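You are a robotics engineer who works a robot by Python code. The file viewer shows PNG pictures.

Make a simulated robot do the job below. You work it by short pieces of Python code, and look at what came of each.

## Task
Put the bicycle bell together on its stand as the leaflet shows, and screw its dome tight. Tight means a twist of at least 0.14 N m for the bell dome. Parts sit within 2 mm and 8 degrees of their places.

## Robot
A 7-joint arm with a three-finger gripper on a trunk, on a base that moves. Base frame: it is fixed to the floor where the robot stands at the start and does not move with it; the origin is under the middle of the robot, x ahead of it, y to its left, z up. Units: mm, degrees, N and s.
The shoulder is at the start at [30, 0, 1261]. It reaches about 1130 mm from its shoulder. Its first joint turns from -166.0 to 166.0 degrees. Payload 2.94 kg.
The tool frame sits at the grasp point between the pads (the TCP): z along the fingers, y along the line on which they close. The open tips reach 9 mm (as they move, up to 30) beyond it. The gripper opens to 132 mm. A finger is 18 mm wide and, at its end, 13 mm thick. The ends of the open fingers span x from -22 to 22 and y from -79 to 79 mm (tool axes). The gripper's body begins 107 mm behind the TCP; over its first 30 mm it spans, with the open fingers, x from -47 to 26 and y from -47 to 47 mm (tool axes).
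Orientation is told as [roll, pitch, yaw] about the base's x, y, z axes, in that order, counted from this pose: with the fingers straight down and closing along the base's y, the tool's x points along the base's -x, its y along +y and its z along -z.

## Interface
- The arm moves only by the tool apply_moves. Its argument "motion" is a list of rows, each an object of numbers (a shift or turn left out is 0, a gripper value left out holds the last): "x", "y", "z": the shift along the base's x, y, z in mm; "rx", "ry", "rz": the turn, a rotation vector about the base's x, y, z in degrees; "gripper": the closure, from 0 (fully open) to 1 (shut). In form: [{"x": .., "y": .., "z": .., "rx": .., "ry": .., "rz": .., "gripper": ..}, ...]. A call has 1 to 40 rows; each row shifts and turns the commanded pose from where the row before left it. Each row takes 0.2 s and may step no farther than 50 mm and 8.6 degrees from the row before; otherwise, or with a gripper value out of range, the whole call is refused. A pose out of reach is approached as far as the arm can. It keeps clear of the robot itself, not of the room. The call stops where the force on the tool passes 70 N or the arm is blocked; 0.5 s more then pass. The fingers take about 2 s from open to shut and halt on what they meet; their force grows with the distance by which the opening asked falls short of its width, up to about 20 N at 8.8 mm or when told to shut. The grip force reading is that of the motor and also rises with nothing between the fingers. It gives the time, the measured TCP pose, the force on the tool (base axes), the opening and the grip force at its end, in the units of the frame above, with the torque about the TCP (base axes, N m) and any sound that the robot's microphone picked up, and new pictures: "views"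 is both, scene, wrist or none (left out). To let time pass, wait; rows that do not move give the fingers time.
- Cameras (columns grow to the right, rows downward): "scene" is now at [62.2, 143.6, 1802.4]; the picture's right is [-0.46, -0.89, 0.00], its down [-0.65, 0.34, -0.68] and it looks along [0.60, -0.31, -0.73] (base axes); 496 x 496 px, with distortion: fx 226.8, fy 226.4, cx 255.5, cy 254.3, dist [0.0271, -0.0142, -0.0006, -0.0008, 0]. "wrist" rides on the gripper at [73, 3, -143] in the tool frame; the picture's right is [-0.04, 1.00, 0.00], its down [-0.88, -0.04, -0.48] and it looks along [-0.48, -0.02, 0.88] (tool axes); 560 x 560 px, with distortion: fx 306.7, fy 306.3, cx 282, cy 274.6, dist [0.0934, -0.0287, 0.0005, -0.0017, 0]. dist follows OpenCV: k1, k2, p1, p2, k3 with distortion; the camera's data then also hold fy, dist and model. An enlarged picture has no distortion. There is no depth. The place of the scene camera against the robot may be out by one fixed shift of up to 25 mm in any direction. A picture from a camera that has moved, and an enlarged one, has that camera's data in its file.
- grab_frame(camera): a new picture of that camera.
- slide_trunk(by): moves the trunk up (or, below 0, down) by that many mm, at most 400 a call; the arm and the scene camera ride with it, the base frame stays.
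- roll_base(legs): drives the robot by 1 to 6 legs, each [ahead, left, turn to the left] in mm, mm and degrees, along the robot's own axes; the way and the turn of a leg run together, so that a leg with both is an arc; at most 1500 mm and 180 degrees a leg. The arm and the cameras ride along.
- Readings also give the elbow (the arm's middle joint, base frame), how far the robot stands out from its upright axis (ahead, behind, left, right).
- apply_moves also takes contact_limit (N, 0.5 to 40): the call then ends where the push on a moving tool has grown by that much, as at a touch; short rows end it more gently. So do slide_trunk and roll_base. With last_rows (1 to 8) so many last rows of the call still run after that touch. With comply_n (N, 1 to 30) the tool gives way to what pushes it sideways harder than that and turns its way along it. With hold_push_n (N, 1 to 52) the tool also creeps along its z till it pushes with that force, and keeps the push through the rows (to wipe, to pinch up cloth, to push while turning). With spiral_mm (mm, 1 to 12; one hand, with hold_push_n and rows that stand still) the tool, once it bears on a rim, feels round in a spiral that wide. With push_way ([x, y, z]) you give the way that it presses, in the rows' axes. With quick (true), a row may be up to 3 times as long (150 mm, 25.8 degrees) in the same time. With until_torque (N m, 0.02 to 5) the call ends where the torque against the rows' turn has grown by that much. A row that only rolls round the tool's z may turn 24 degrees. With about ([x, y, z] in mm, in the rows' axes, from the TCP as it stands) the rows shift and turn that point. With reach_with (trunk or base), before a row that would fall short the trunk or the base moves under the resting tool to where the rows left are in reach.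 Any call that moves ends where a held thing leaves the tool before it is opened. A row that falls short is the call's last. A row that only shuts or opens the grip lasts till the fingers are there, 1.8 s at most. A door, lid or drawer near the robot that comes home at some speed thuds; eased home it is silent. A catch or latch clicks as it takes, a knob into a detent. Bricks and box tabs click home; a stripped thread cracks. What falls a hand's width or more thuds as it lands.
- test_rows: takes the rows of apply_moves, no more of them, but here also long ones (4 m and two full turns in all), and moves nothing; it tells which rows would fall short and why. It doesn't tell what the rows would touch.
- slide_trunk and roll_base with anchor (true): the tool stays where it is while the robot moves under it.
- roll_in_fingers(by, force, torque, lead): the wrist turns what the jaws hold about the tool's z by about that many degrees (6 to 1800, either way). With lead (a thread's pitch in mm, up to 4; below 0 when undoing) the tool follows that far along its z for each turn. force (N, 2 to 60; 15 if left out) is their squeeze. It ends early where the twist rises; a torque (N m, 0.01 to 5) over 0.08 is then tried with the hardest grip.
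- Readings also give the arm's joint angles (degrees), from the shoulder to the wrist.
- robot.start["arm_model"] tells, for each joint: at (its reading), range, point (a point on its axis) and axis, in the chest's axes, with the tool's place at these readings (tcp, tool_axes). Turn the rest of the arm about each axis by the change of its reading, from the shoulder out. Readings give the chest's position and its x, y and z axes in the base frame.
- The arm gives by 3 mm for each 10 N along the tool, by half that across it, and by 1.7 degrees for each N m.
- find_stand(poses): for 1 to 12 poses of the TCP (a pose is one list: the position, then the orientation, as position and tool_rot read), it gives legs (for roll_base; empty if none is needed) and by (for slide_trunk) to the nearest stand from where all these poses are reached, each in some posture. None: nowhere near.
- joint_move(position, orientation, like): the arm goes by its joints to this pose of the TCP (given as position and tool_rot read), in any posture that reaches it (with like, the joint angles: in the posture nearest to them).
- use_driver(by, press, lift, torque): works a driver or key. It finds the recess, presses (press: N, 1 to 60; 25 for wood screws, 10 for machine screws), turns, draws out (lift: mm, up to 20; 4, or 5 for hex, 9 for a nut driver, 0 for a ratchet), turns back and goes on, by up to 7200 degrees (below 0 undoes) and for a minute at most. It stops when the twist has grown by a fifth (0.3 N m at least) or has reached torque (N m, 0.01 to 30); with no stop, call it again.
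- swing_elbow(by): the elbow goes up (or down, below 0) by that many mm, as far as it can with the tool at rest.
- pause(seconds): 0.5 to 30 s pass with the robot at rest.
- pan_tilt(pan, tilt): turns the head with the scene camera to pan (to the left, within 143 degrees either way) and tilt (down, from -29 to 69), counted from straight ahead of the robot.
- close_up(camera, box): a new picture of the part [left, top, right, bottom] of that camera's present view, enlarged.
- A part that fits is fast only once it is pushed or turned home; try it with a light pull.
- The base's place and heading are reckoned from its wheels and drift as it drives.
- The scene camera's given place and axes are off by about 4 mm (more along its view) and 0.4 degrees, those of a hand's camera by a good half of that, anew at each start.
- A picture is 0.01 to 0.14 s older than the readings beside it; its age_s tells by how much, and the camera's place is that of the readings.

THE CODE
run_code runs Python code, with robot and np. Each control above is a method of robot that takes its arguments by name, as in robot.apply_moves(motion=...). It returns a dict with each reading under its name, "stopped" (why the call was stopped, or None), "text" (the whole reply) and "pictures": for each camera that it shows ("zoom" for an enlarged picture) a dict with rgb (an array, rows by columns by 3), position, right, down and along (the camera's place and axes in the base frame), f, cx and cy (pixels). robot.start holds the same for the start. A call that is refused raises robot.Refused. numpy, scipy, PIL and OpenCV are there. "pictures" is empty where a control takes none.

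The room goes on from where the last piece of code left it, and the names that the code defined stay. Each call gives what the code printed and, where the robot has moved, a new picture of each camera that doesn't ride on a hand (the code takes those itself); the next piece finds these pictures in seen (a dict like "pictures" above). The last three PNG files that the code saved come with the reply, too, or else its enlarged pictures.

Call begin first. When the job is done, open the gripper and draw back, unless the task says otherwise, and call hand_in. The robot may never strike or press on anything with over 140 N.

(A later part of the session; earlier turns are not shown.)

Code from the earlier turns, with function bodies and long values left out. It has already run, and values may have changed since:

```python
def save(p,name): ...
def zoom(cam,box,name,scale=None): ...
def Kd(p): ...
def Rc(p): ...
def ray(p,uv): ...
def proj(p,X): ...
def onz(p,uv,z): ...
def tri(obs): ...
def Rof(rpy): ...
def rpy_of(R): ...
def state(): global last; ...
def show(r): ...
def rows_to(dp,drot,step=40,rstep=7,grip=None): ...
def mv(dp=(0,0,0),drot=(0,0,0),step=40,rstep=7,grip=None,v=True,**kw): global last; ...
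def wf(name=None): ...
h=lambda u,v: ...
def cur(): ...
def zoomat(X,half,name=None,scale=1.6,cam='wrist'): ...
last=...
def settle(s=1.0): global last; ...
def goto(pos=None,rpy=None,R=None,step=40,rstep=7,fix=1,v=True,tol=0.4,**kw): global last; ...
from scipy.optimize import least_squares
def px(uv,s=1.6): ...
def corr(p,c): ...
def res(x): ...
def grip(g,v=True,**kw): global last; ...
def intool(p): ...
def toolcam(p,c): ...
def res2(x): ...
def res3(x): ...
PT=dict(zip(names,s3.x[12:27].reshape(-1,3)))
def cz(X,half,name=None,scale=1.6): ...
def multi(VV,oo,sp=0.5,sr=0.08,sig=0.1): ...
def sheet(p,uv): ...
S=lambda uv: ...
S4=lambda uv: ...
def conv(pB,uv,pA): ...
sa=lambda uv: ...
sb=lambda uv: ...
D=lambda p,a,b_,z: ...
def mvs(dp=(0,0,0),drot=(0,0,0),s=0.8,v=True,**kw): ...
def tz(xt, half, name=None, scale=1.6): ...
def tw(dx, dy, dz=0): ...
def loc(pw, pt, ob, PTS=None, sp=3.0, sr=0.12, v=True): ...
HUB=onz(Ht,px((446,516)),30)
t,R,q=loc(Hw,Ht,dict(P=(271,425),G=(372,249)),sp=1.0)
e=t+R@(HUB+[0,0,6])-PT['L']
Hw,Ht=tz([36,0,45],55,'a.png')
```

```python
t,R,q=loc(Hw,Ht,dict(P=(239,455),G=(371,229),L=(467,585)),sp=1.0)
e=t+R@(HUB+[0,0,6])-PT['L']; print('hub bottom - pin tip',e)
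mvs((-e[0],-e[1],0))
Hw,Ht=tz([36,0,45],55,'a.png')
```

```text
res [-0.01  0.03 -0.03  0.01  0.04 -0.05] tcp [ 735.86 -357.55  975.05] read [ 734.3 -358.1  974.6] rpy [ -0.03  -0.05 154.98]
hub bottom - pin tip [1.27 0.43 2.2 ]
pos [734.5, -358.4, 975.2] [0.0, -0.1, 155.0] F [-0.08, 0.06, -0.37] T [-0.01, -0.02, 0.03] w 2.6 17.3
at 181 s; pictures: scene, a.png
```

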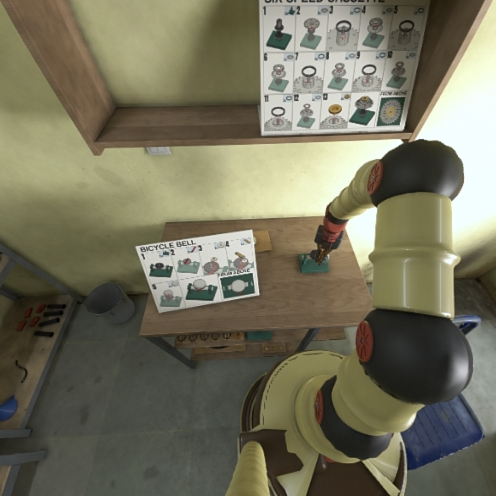

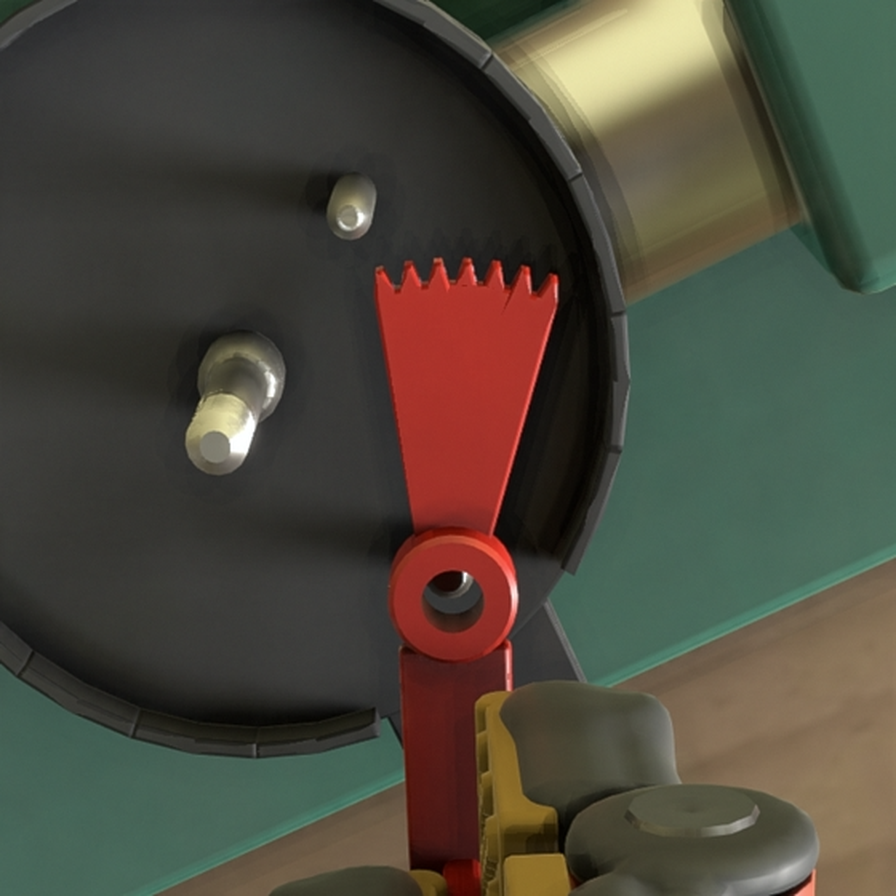

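```python
t,R,q=loc(Hw,Ht,dict(P=(215,446),G=(348,217)),sp=1.0)
e=t+R@(HUB+[0,0,6])-PT['L']; print('hub bottom - pin tip',e)
mvs((-e[0]*.5,-e[1]*.5,-1.5))
for i in range(4):
    mvs((0,0,-1.5))
    if np.linalg.norm(last['mean force'])>1.3: break
Hw,Ht=tz([36,0,45],55,'a.png')
```

```text
res [ 0.   -0.06 -0.    0.05] tcp [ 734.58 -358.45  974.6 ] read [ 734.5 -358.4  975.2] rpy [  0.04  -0.14 154.96]
hub bottom - pin tip [-0.09 -0.48  1.7 ]
pos [734.3, -356.9, 973.4] [0.0, 0.0, 154.9] F [0.38, -0.41, 0.31] T [-0.02, 0.0, -0.01] w 2.6 16.9  
pos [734.2, -357.8, 971.6] [0.0, 0.0, 155.0] F [0.82, -0.45, 0.0] T [0.01, -0.01, -0.02] w 2.6 16.9  
pos [733.7, -356.8, 970.0] [0.0, -0.1, 155.0] F [-0.06, 0.22, 0.35] T [0.0, 0.0, -0.01] w 2.6 17.5  
pos [734.0, -357.8, 968.8] [0.0, -0.1, 155.0] F [-0.25, -0.12, -0.06] T [0.02, 0.0, 0.04] w 2.6 17.5  
pos [734.3, -357.4, 967.6] [0.0, -0.1, 155.0] F [-0.02, 0.07, 0.26] T [0.0, 0.0, 0.01] w 2.6 17.1
at 188 s; pictures: scene, a.png
```

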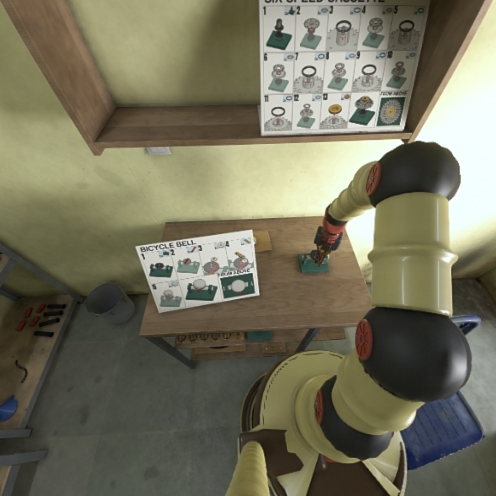

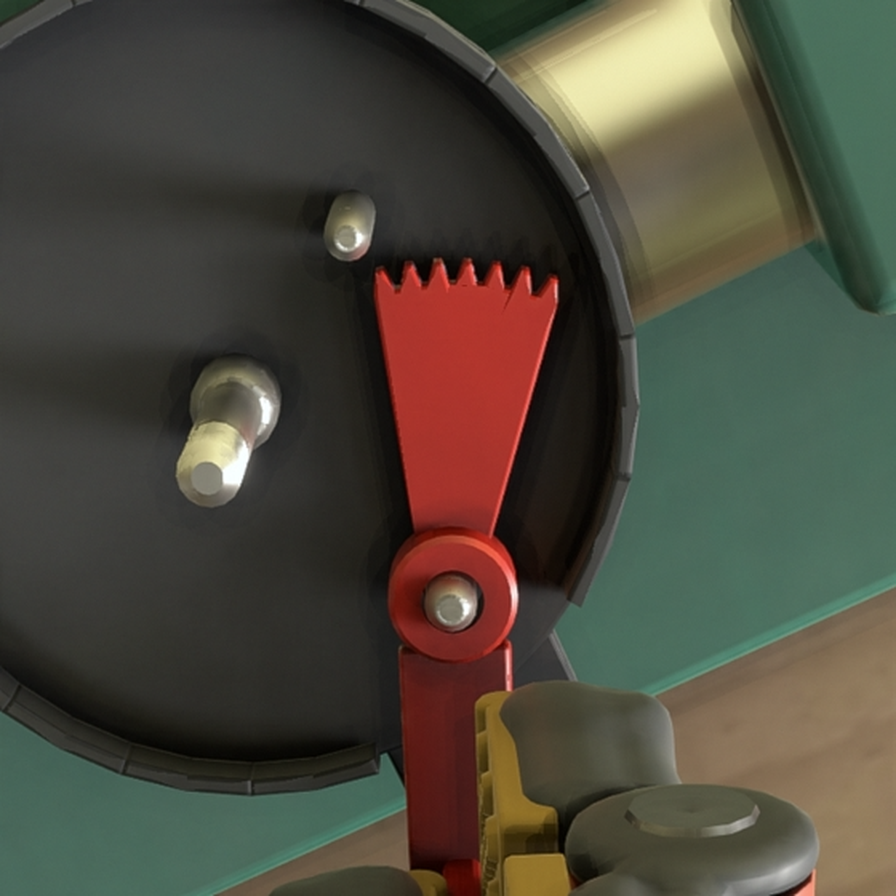

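```python
for i in range(7):
    mvs((0,0,-0.8))
    if last['mean force'][2]>1.0: break
Hw,Ht=tz([30,0,36],65,'a.png')
```

```text
pos [733.9, -357.5, 967.1] [0.0, 0.0, 155.0] F [1.86, -0.05, 0.3] T [-0.03, -0.05, 0.0] w 2.6 17.3  
pos [733.8, -357.6, 966.9] [0.0, 0.0, 155.0] F [3.15, 0.03, 0.61] T [-0.01, -0.1, 0.03] w 2.6 17.8  
pos [735.3, -357.3, 964.0] [0.0, 0.0, 155.0] F [3.22, 0.01, 1.01] T [0.0, -0.14, 0.0] w 2.6 16.9
at 192 s; pictures: scene, a.png
```

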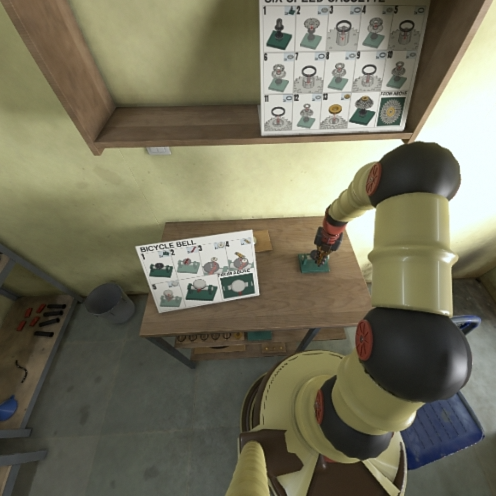

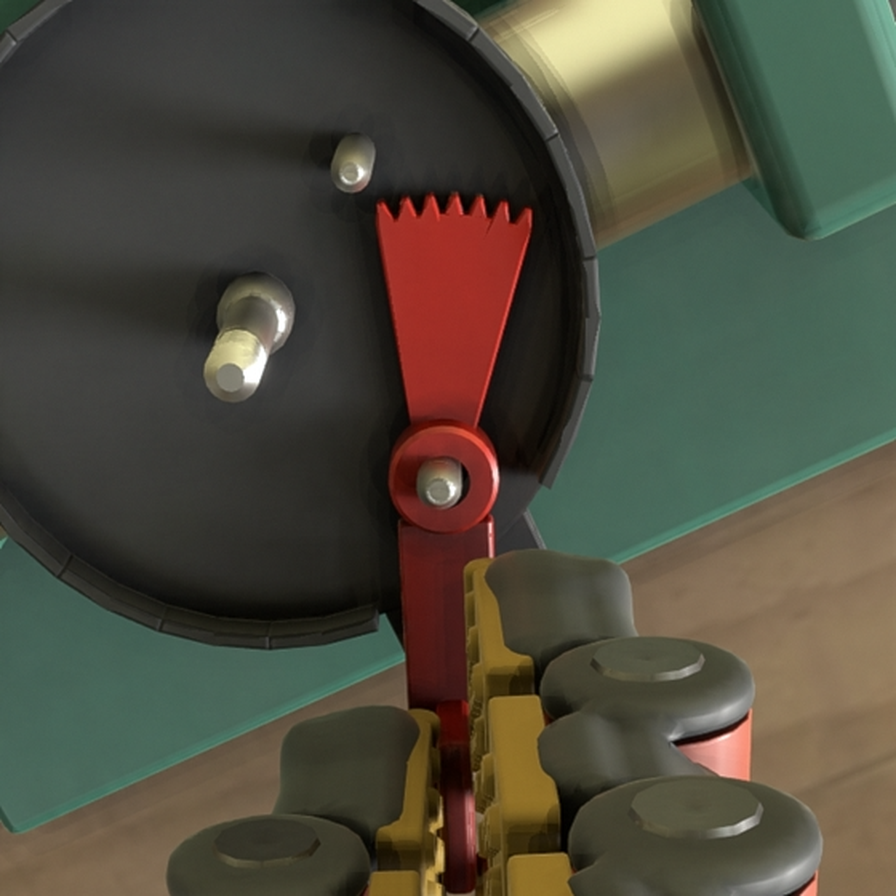

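```python
mvs((0.7,0,0))
for i in range(5):
    F=last['mean force']
    mvs((np.clip(F[0]*0.15,-.4,.4) if abs(F[0])>0.8 else 0,np.clip(F[1]*0.15,-.4,.4) if abs(F[1])>0.8 else 0,-0.7))
    F=last['mean force']
    if F[2]>1.0+0.35*np.hypot(F[0],F[1]): break
Hw,Ht=tz([30,0,36],65,'a.png')
```

```text
pos [735.5, -357.3, 964.0] [0.1, -0.1, 155.0] F [0.96, 0.23, 1.92] T [-0.02, -0.04, 0.02] w 2.6 17.4  
pos [735.5, -357.3, 964.0] [0.1, 0.0, 155.0] F [-0.29, 0.24, 4.35] T [-0.01, -0.06, -0.02] w 2.6 17.2
at 194 s; pictures: scene, a.png
```

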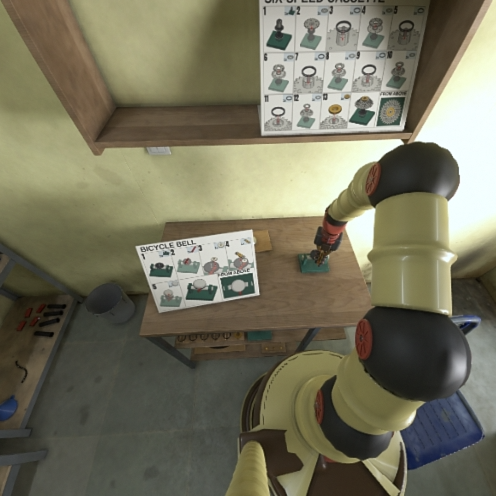

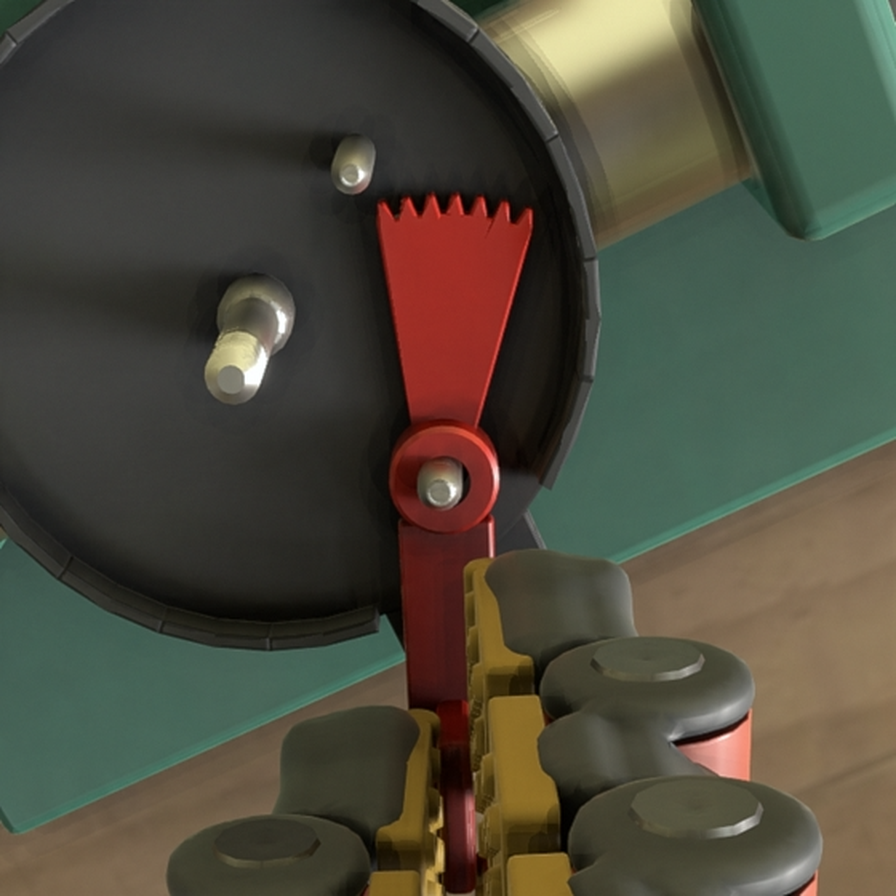

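```python
mvs((0,0,1.2))
grip(0.91)
mvs(tw(2,0,1.5))
Hw,Ht=tz([26,0,36],70,'a.png')
mvs(tw(0,7,0),step=1.0)
Hw,Ht=tz([26,-6,36],70,'b.png')
```

```text
pos [735.6, -357.3, 964.0] [0.1, -0.1, 155.0] F [-0.47, 0.03, 2.81] T [0.05, -0.06, 0.0] w 2.6 17.6  
g 0.91 width 12.0 force 0.1 [735.5, -357.4, 964.0] [0.23, 0.26, 0.14]
pos [736.4, -358.8, 965.7] [0.0, -0.1, 155.0] F [-0.11, -0.03, 0.17] T [0.01, -0.02, -0.02] w 12.0 0.1  
pos [732.5, -365.7, 966.7] [0.0, -0.1, 155.0] F [-0.02, -0.1, 0.09] T [0.02, 0.0, 0.0] w 12.0 0.1
at 201 s; pictures: scene, a.png, b.png
```

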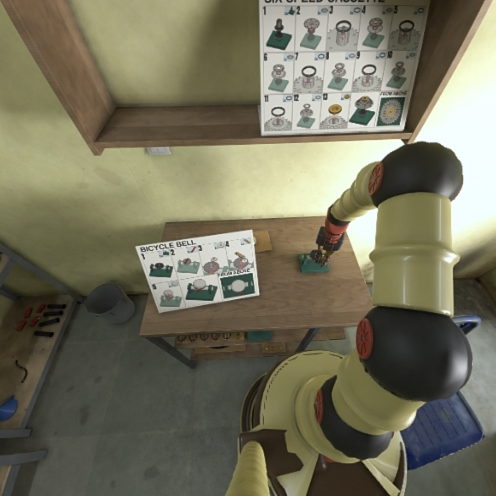

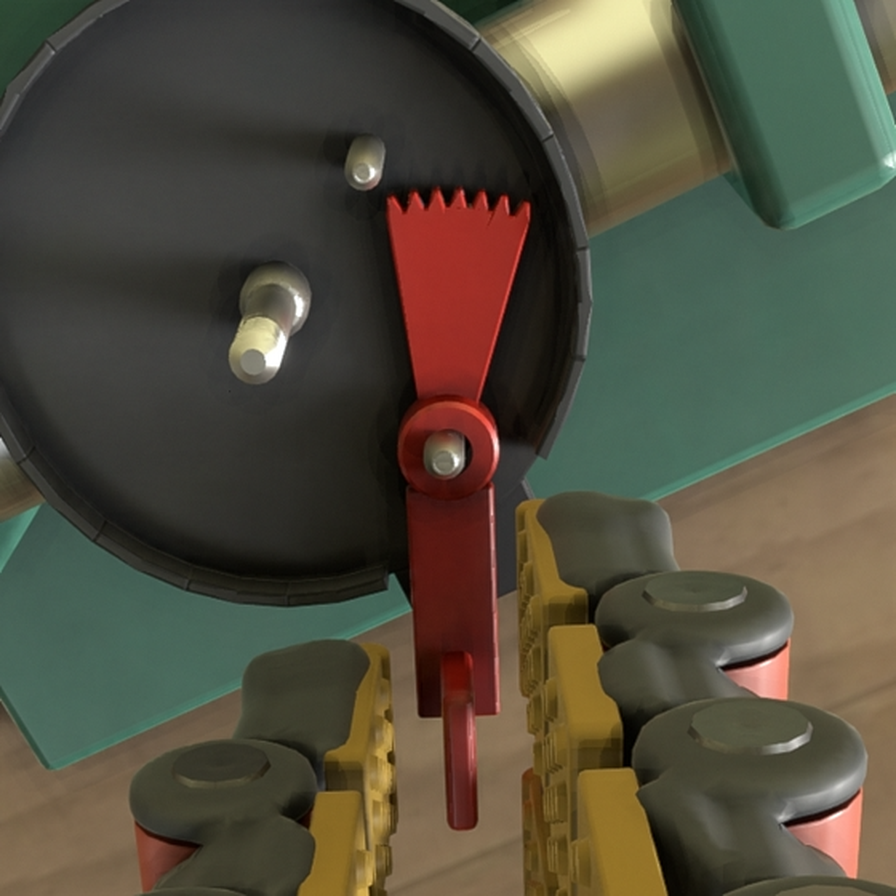

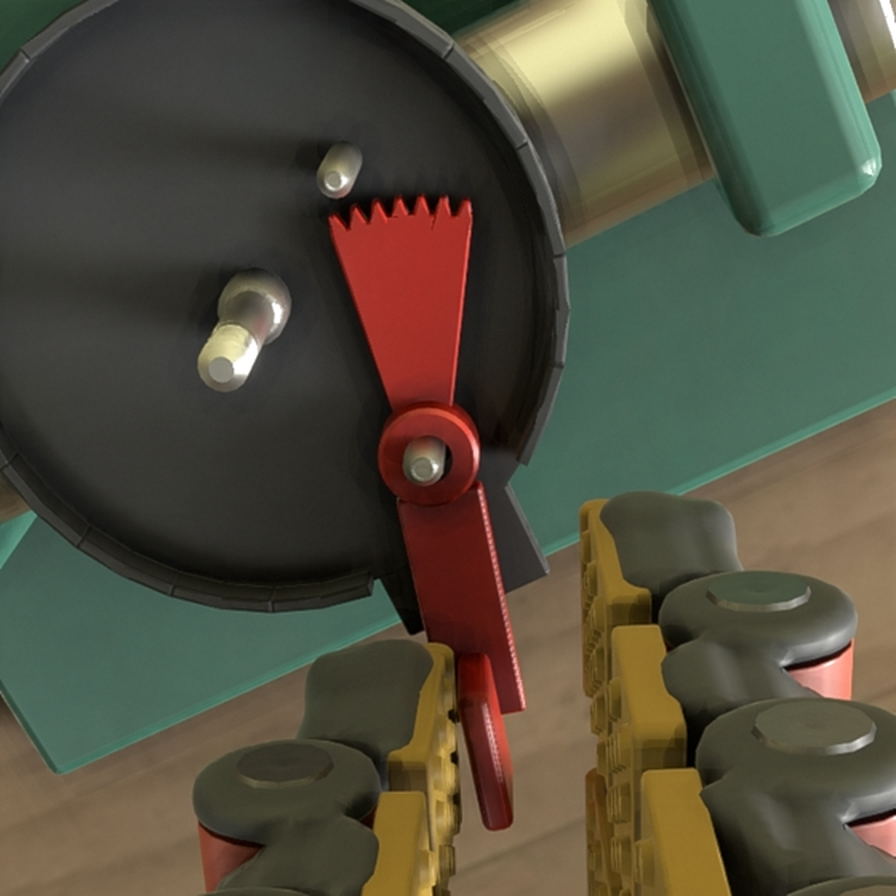

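```python
t,R,q=loc(Hw,Ht,dict(P=(221,369),G=(334,179),L=(423,467),T1=(548,573)),sp=1.0)
ZF=927.8
def ang(a,b): d=b-a; return np.degrees(np.arctan2(d[1],d[0]))
a1=onz(q,px((483,485)),ZF+2.2);a2=onz(q,px((525,710)),ZF+2.2);hb=onz(q,px((430,457)),ZF+6);po=onz(q,px((500,828)),ZF+13.8)
print('edge',ang(a2,a1),'paddle-hub',ang(po,hb),hb-PT['L'])
print('stand edge',ang(onz(q,px((60,772)),868),onz(q,px((890,402)),868)), ang(PT['T2'],PT['T1']))
```

```text
res [-0.03 -0.08 -0.01  0.08 -0.1   0.1   0.15 -0.1 ] tcp [ 733.43 -366.04  965.65] read [ 732.5 -365.7  966.7] rpy [  0.03  -0.09 155.06]
edge -17.161762340420594 paddle-hub -16.547421232898827 [-0.14 -0.61 -3.04]
stand edge -92.37357005237784 -91.70104186313685
at 201 s; pictures: none, as the robot has not moved
```

```python
mvs(tw(0,1.6,0),step=0.4)
Hw,Ht=tz([26,-6,36],70,'a.png')
```

```text
pos [732.1, -366.7, 965.1] [0.0, -0.1, 155.0] F [0.1, 0.49, 0.07] T [0.04, 0.03, -0.02] w 12.0 0.1
at 203 s; pictures: scene, a.png
```

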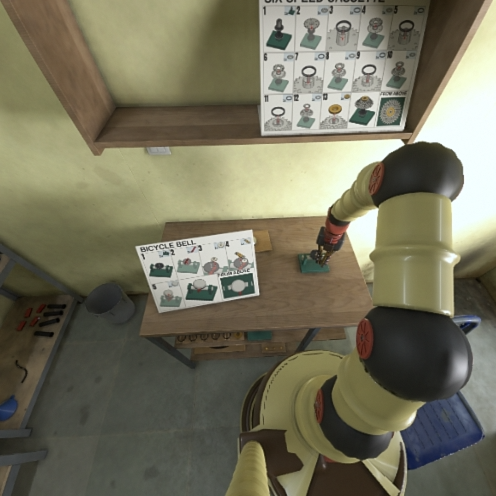

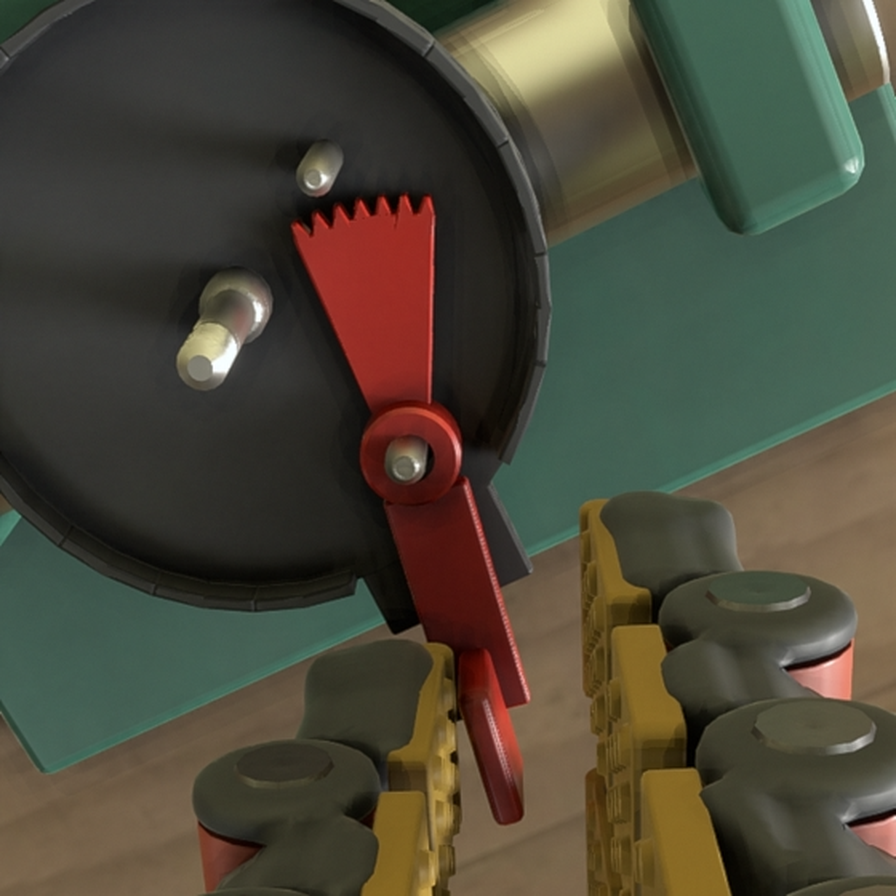

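```python
t,R,q=loc(Hw,Ht,dict(P=(200,368),G=(314,179),L=(404,466),T1=(531,571)),sp=1.0)
a1=onz(q,px((468,480)),ZF+2.2);a2=onz(q,px((530,701)),ZF+2.2);hb=onz(q,px((411,456)),ZF+6);po=onz(q,px((511,823)),ZF+13.8)
print('edge',ang(a2,a1),'paddle-hub',ang(po,hb))
mvs(tw(0,-1.5,0),step=1)
mvs((0,0,40),step=10)
goto([770,-366,1005],[0,0,90],fix=0,v=False,step=25)
ST1=cz([768,-366,935],60,'a.png')
goto([900,-170,990],[0,0,90],fix=0,v=False)
grip(0.74)
goto([969.4,7.5,935],[0,0,90],fix=0,step=30); print(last['elbow'],last['joint angles'])
Hw,Ht=tz([0,0,50],65,'b.png')
```

```text
res [ 0.02 -0.08 -0.04  0.03 -0.07  0.09  0.11 -0.04] tcp [ 732.68 -367.44  966.03] read [ 732.1 -366.7  965.1] rpy [  0.13  -0.06 154.99]
edge -12.363504269995488 paddle-hub -11.953643811635054
pos [733.5, -366.2, 965.4] [0.0, -0.1, 155.0] F [0.15, 0.01, 0.2] T [0.04, -0.02, -0.01] w 12.0 0.0  
pos [733.1, -365.8, 1007.0] [0.0, -0.1, 155.0] F [-0.07, -0.18, -0.16] T [-0.04, -0.01, -0.03] w 12.0 0.1  
g 0.74 width 34.3 force 0.0 [899.8, -168.5, 988.2] [0.01, -0.03, -0.19]
{'stopped': None, 't': 219.3, 'position': [971.0, 4.3, 936.3], 'tool_rot': [0.1, -0.3, 90.2], 'wrist_force': [-0.4, -0.1, 0.4], 'ft_torque': [-0.01, -0.02, 0.04], 'grip_width': 34.3, 'finger_force': 0.0}
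[601.7, -103.7, 1391.5] [-16.1, 57.5, 19.1, 44.9, 0.4, 58.0, -74.5]
at 219 s; pictures: scene, a.png, b.png
```

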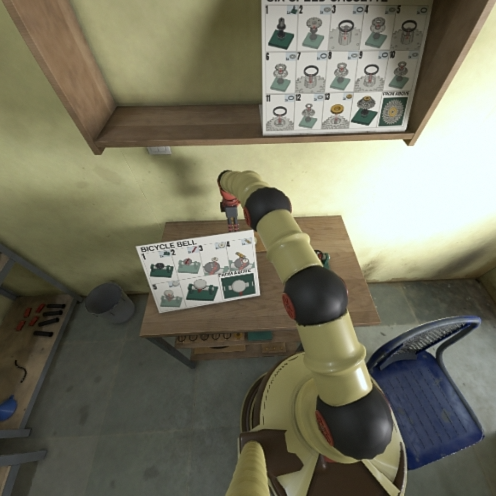

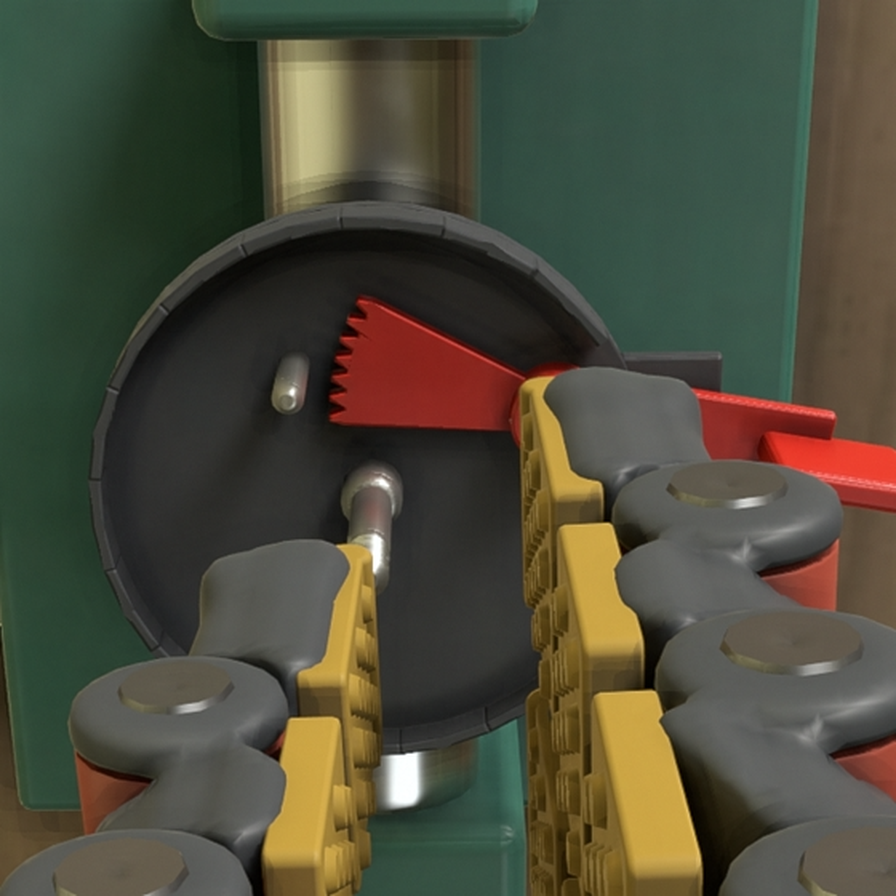

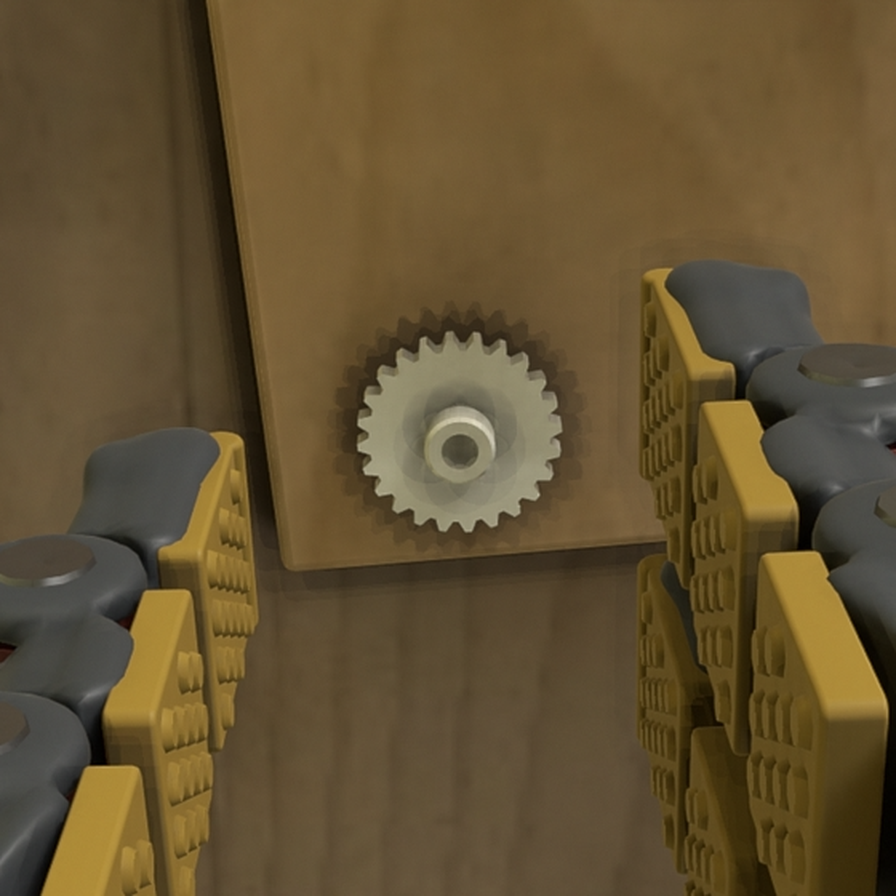

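```python
g=onz(Ht,px((459,452)),57); print(g)
grip(0.78)
mvs(tw(g[0],g[1],-26),step=8,contact_limit=3)
Hw,Ht=tz([0,0,32],55,'a.png')
```

```text
[-3.35  1.3  57.  ]
g 0.78 width 29.0 force 0.1 [970.8, 4.6, 936.0] [-0.02, -0.36, -0.02]
pos [969.6, 8.4, 910.9] [0.2, -0.2, 90.2] F [-0.07, 0.09, -0.14] T [0.01, -0.01, -0.01] w 29.0 0.0
at 223 s; pictures: scene, a.png
```

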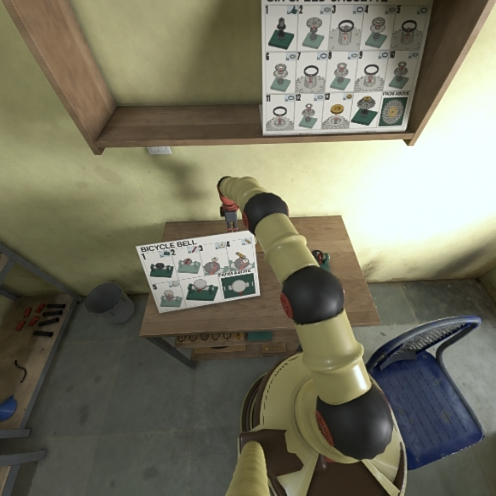

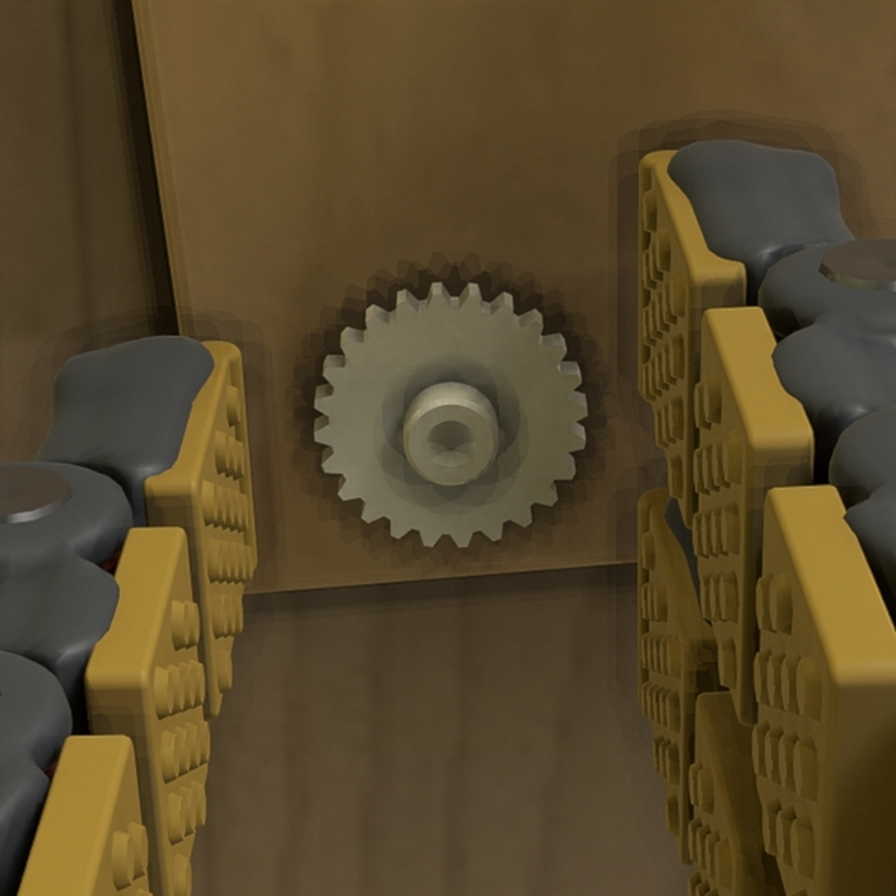

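```python
print(onz(Ht,px((450,441)),32), 'dia',np.linalg.norm(onz(Ht,px((314,420)),36)-onz(Ht,px((588,420)),36)))
mvs((0,0,-9),step=4,contact_limit=3)
for i in range(10):
    mvs((0,0,-0.8))
    if last['mean force'][2]>1.0: break
Hw,Ht=tz([0,0,22],55,'a.png')
```

```text
[ 0.15  0.32 32.  ] dia 20.9330417433339
pos [969.8, 9.6, 902.3] [0.2, -0.2, 90.2] F [-0.25, -0.08, 0.22] T [-0.01, 0.0, 0.02] w 29.0 0.1  
pos [969.5, 9.5, 900.4] [0.2, -0.2, 90.2] F [-0.1, -0.17, -0.06] T [0.01, -0.03, 0.01] w 29.0 0.1  
pos [969.4, 9.5, 900.4] [0.2, -0.2, 90.2] F [0.18, 0.08, -0.32] T [0.03, -0.01, -0.01] w 29.0 0.0  
pos [969.1, 7.7, 899.3] [0.2, -0.2, 90.2] F [-0.17, -0.02, -0.07] T [0.0, -0.02, 0.02] w 29.0 0.1  
pos [969.3, 7.7, 899.5] [0.2, -0.2, 90.2] F [0.05, -0.1, -0.02] T [-0.01, 0.05, 0.03] w 29.0 0.1  
pos [969.3, 7.7, 899.6] [0.2, -0.2, 90.2] F [-0.31, 0.35, -0.17] T [0.01, -0.02, 0.01] w 29.0 0.1  
pos [969.0, 7.9, 899.2] [0.1, -0.1, 90.2] F [1.31, -0.65, 2.12] T [-0.03, -0.06, 0.0] w 29.0 0.0
at 233 s; pictures: scene, a.png
```

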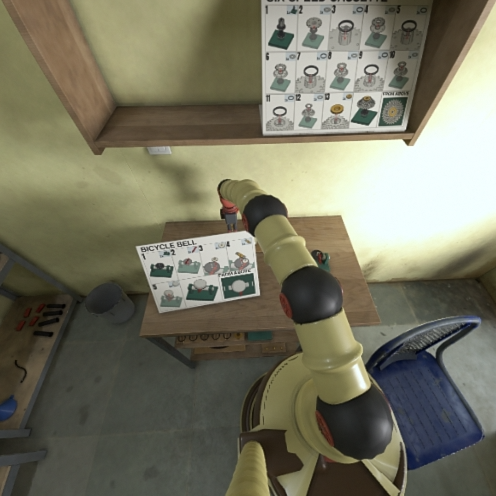

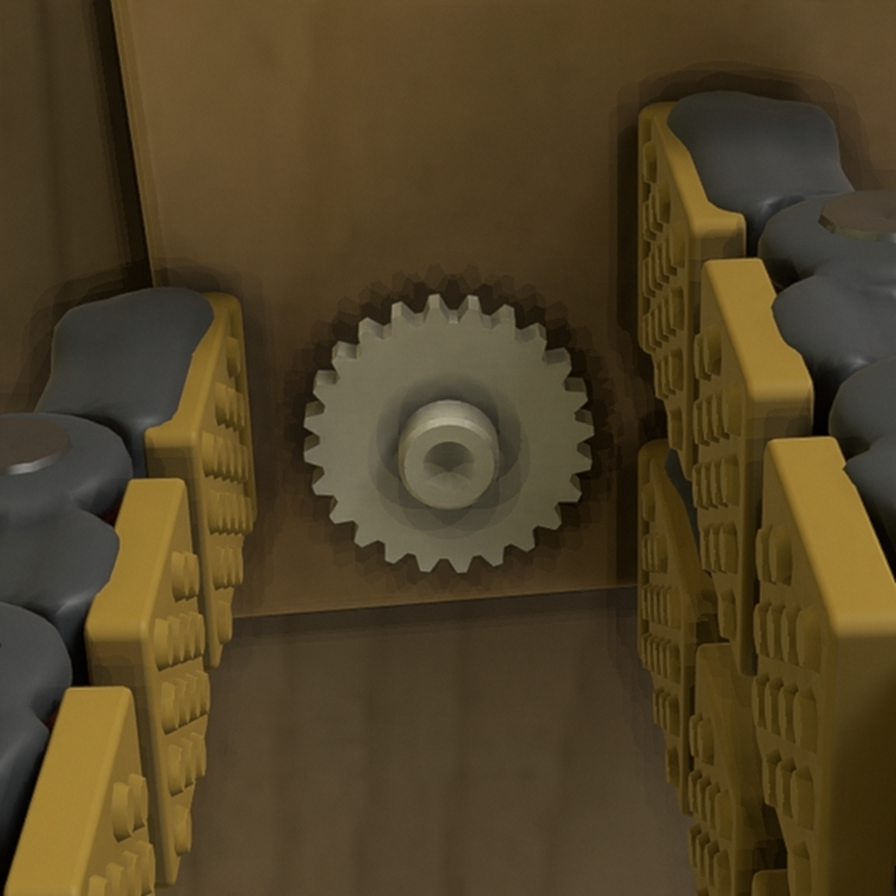

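```python
mvs((0,0,4.7),step=2)
Hw,Ht=tz([0,0,26],55,'a.png')
grip(0.82)
grip(0.89)
Hw,Ht=tz([0,0,26],55,'b.png')
```

```text
pos [969.0, 8.4, 901.7] [0.2, -0.2, 90.2] F [-0.19, 0.26, 0.18] T [-0.01, 0.01, -0.02] w 29.0 0.1  
g 0.82 width 24.0 force 0.0 [967.5, 8.3, 902.4] [-0.16, 0.14, -0.05]
g 0.89 width 17.6 force 5.5 [968.4, 8.9, 902.4] [0.3, -0.36, 0.65]
at 238 s; pictures: scene, a.png, b.png
```

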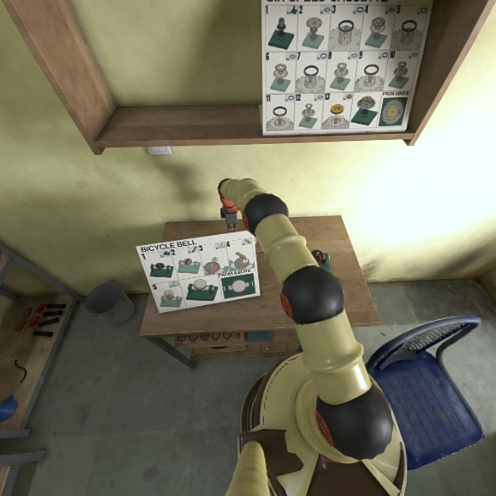

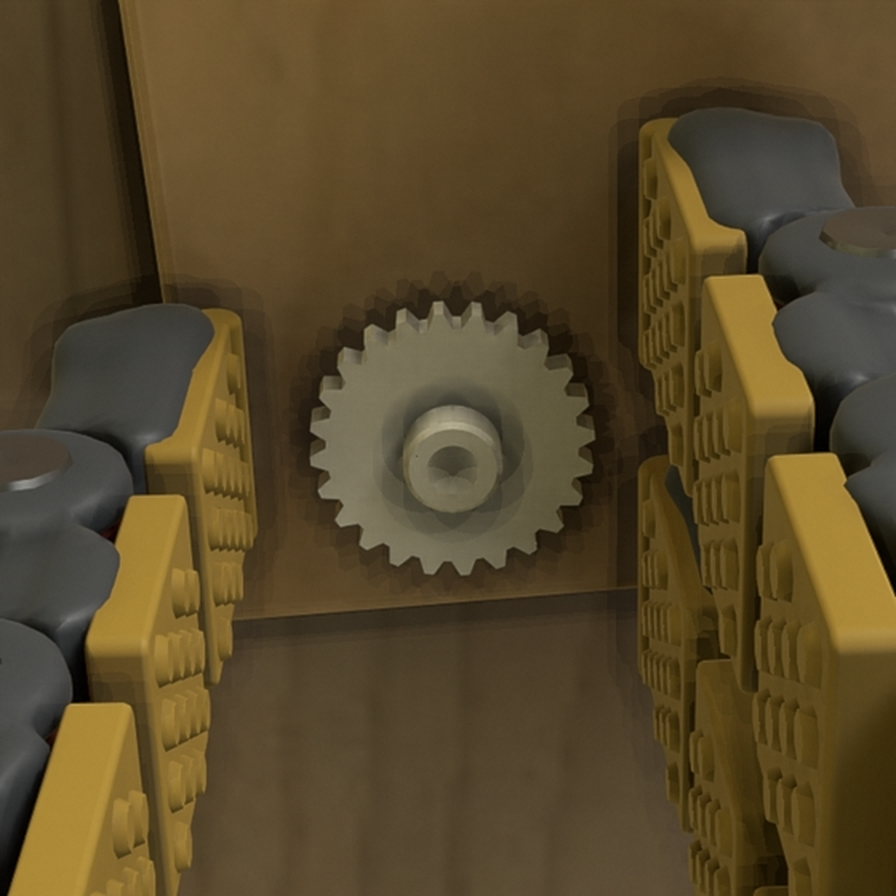

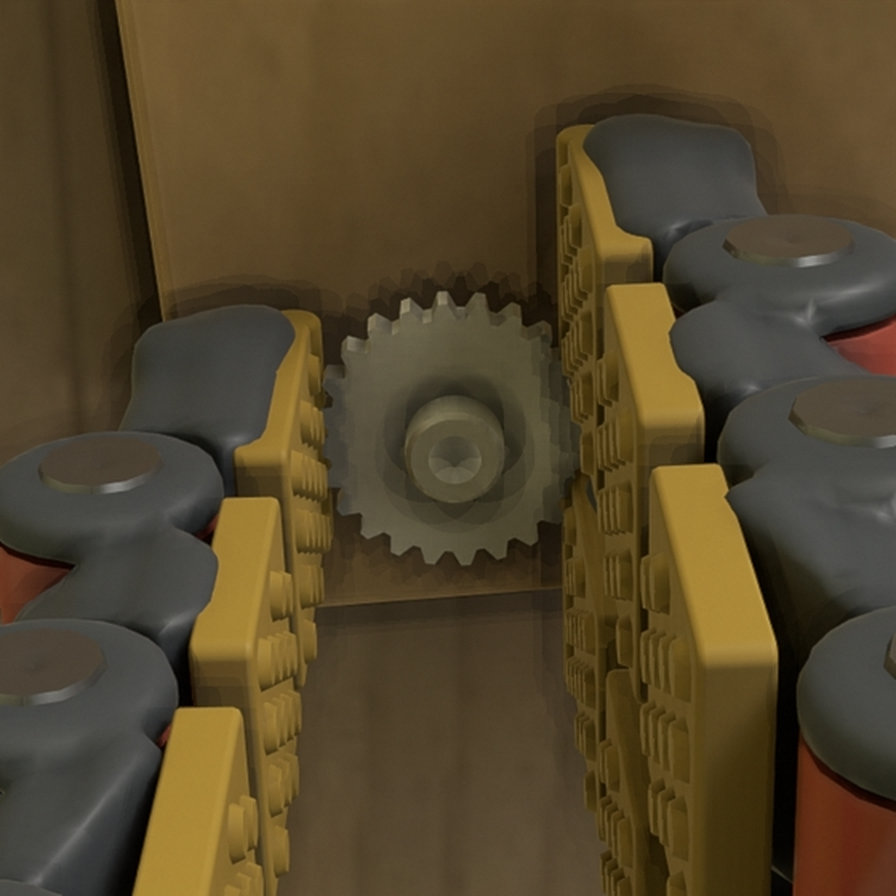

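```python
grip(0.92)
mvs((0,0,25),step=5)
Hw,Ht=tz([0,0,26],47,'a.png')
```

```text
g 0.92 width 17.6 force 12.7 [968.9, 9.1, 902.4] [0.07, 0.2, 0.67]
pos [969.4, 8.7, 926.2] [0.0, -0.3, 90.2] F [-0.21, 0.03, 0.12] T [-0.03, 0.0, 0.0] w 17.6 12.4
at 241 s; pictures: scene, a.png
```

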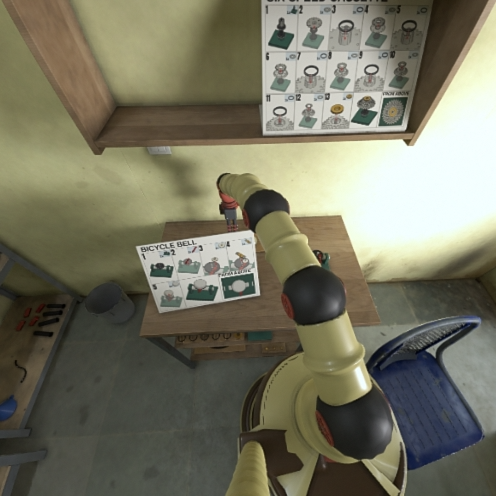

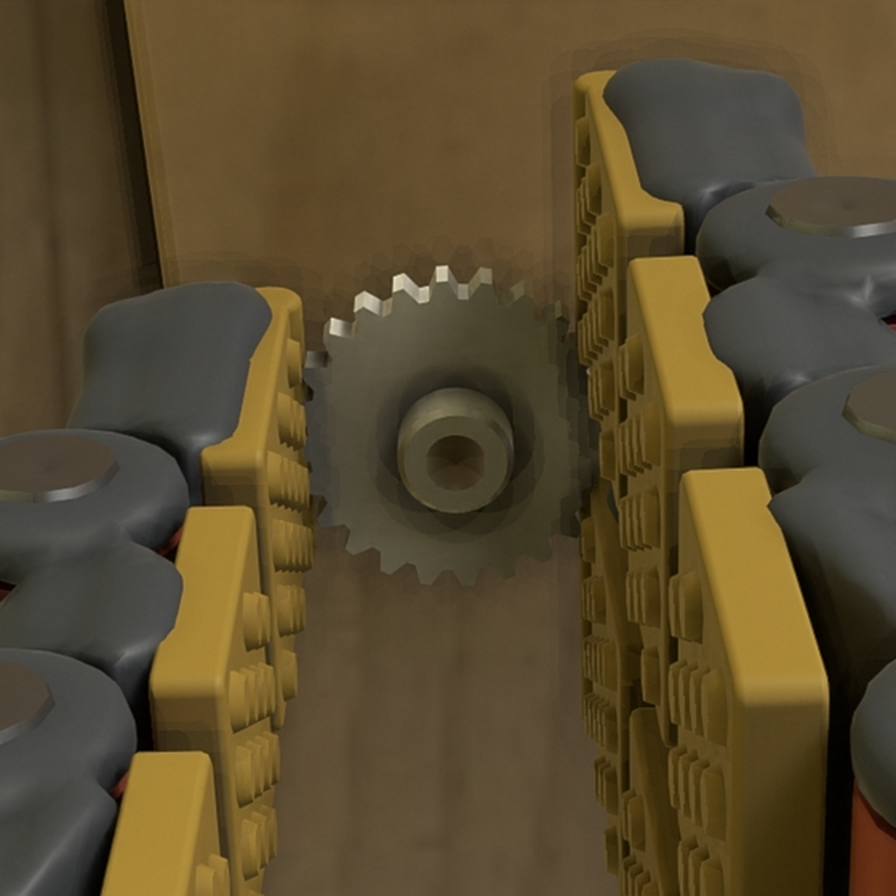

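```python
for z in [20,21,22,23]:
    a,b=onz(Ht,px((443,281)),z+4),onz(Ht,px((467,586)),z+4)
    print(z,onz(Ht,px((455,462)),z),(a+b)/2,np.linalg.norm(a-b))
goto([950,-30,965],[0,0,90],fix=0,v=False,step=20)
goto([900,-200,1010],[0,0,60],fix=0,v=False,step=25)
goto([800,-350,1010],[0,0,-61.7],fix=0,v=False,step=25)
goto(list(PT['G'][:2])+[995],[0,0,-61.7],fix=0,step=20); print(last['joint angles'])
Hw,Ht=tz([8,0,50],65,'a.png')
print(proj(Hw,[PT[k] for k in ['P','G','L','T1','T2']])*1.6)
```

```text
20 [ 1.25  0.56 20.  ] [ 1.13  0.61 24.  ] 20.416031323406067
21 [ 0.81  0.55 21.  ] [ 0.71  0.6  25.  ] 20.538731821867355
22 [ 0.37  0.54 22.  ] [ 0.28  0.59 26.  ] 20.661432320328636
23 [-0.07  0.54 23.  ] [-0.15  0.59 27.  ] 20.784132818789928
{'stopped': None, 't': 254.2, 'position': [784.9, -375.4, 996.1], 'tool_rot': [-0.1, 0.4, -61.8], 'wrist_force': [0.1, -0.1, 0.1], 'ft_torque': [0.01, 0.01, 0.0], 'grip_width': 17.6, 'finger_force': 13.4}
[15.3, 22.5, 35.1, 81.6, 0.4, 40.7, 46.1]
[[442.83 392.44]
 [449.3  496.49]
 [241.43 330.65]
 [ 77.43 269.15]
 [138.08 131.5 ]]
at 254 s; pictures: scene, a.png
```

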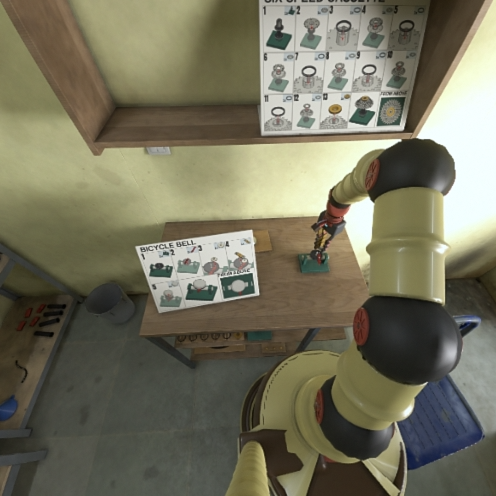

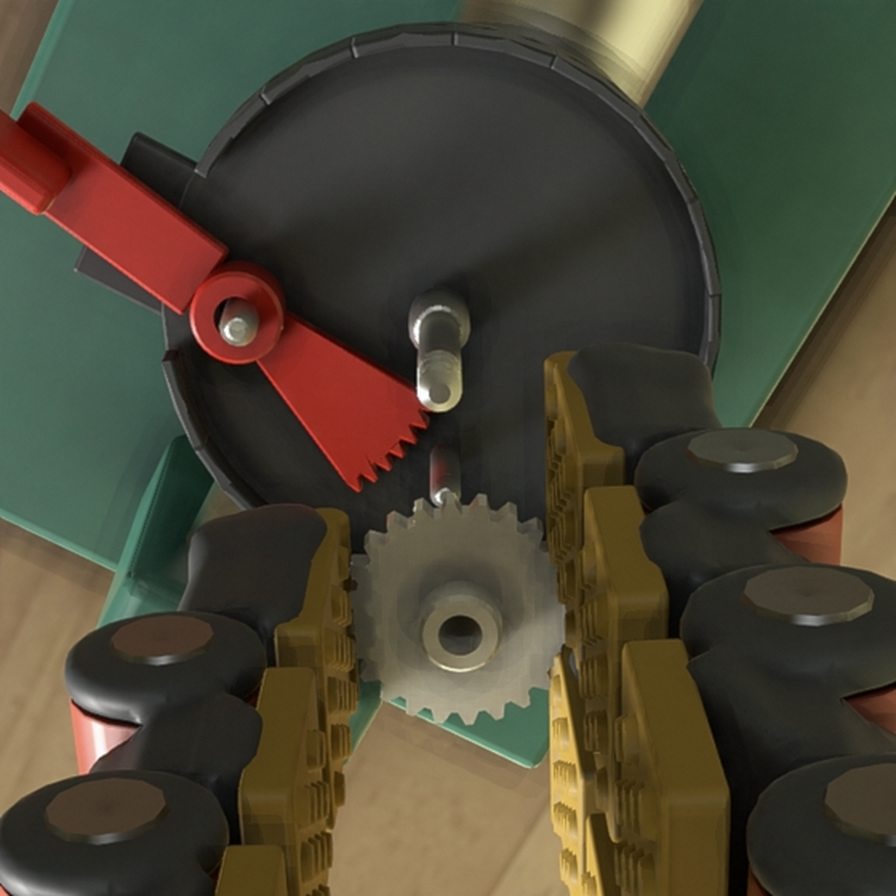

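```python
GH=onz(Ht,px((461,635)),22.4); print(GH); GB=GH+[0,0,12.5]
t,R,q=loc(Hw,Ht,dict(P=(440,393),L=(237,329),T1=(75,270),T2=(135,132)),sp=1.5)
e=t+R@GB-PT['G']; print('gear bottom - pin tip',e)
mvs((-e[0],-e[1],-(e[2]-3)),(0,-0.3,0),step=5,contact_limit=2)
Hw,Ht=tz([12,-6,36],65,'a.png')
print(proj(Hw,[PT[k] for k in ['P','G','L','T1','T2']])*1.6)
```

```text
[ 0.19  0.65 22.4 ]
res [-0.07 -0.06  0.12  0.16 -0.05 -0.07 -0.   -0.03] tcp [ 785.76 -375.98  994.07] read [ 784.9 -375.4  996.1] rpy [ -0.06   0.4  -61.96]
gear bottom - pin tip [ 1.47 -0.23 19.4 ]
pos [782.7, -375.2, 980.7] [0.4, 0.2, -61.8] F [-0.24, -0.42, -0.11] T [-0.01, 0.07, 0.01] w 17.6 13.1  
[[538.43 463.87]
 [541.62 566.26]
 [321.59 391.97]
 [146.62 323.83]
 [211.4  179.71]]
at 256 s; pictures: scene, a.png
```

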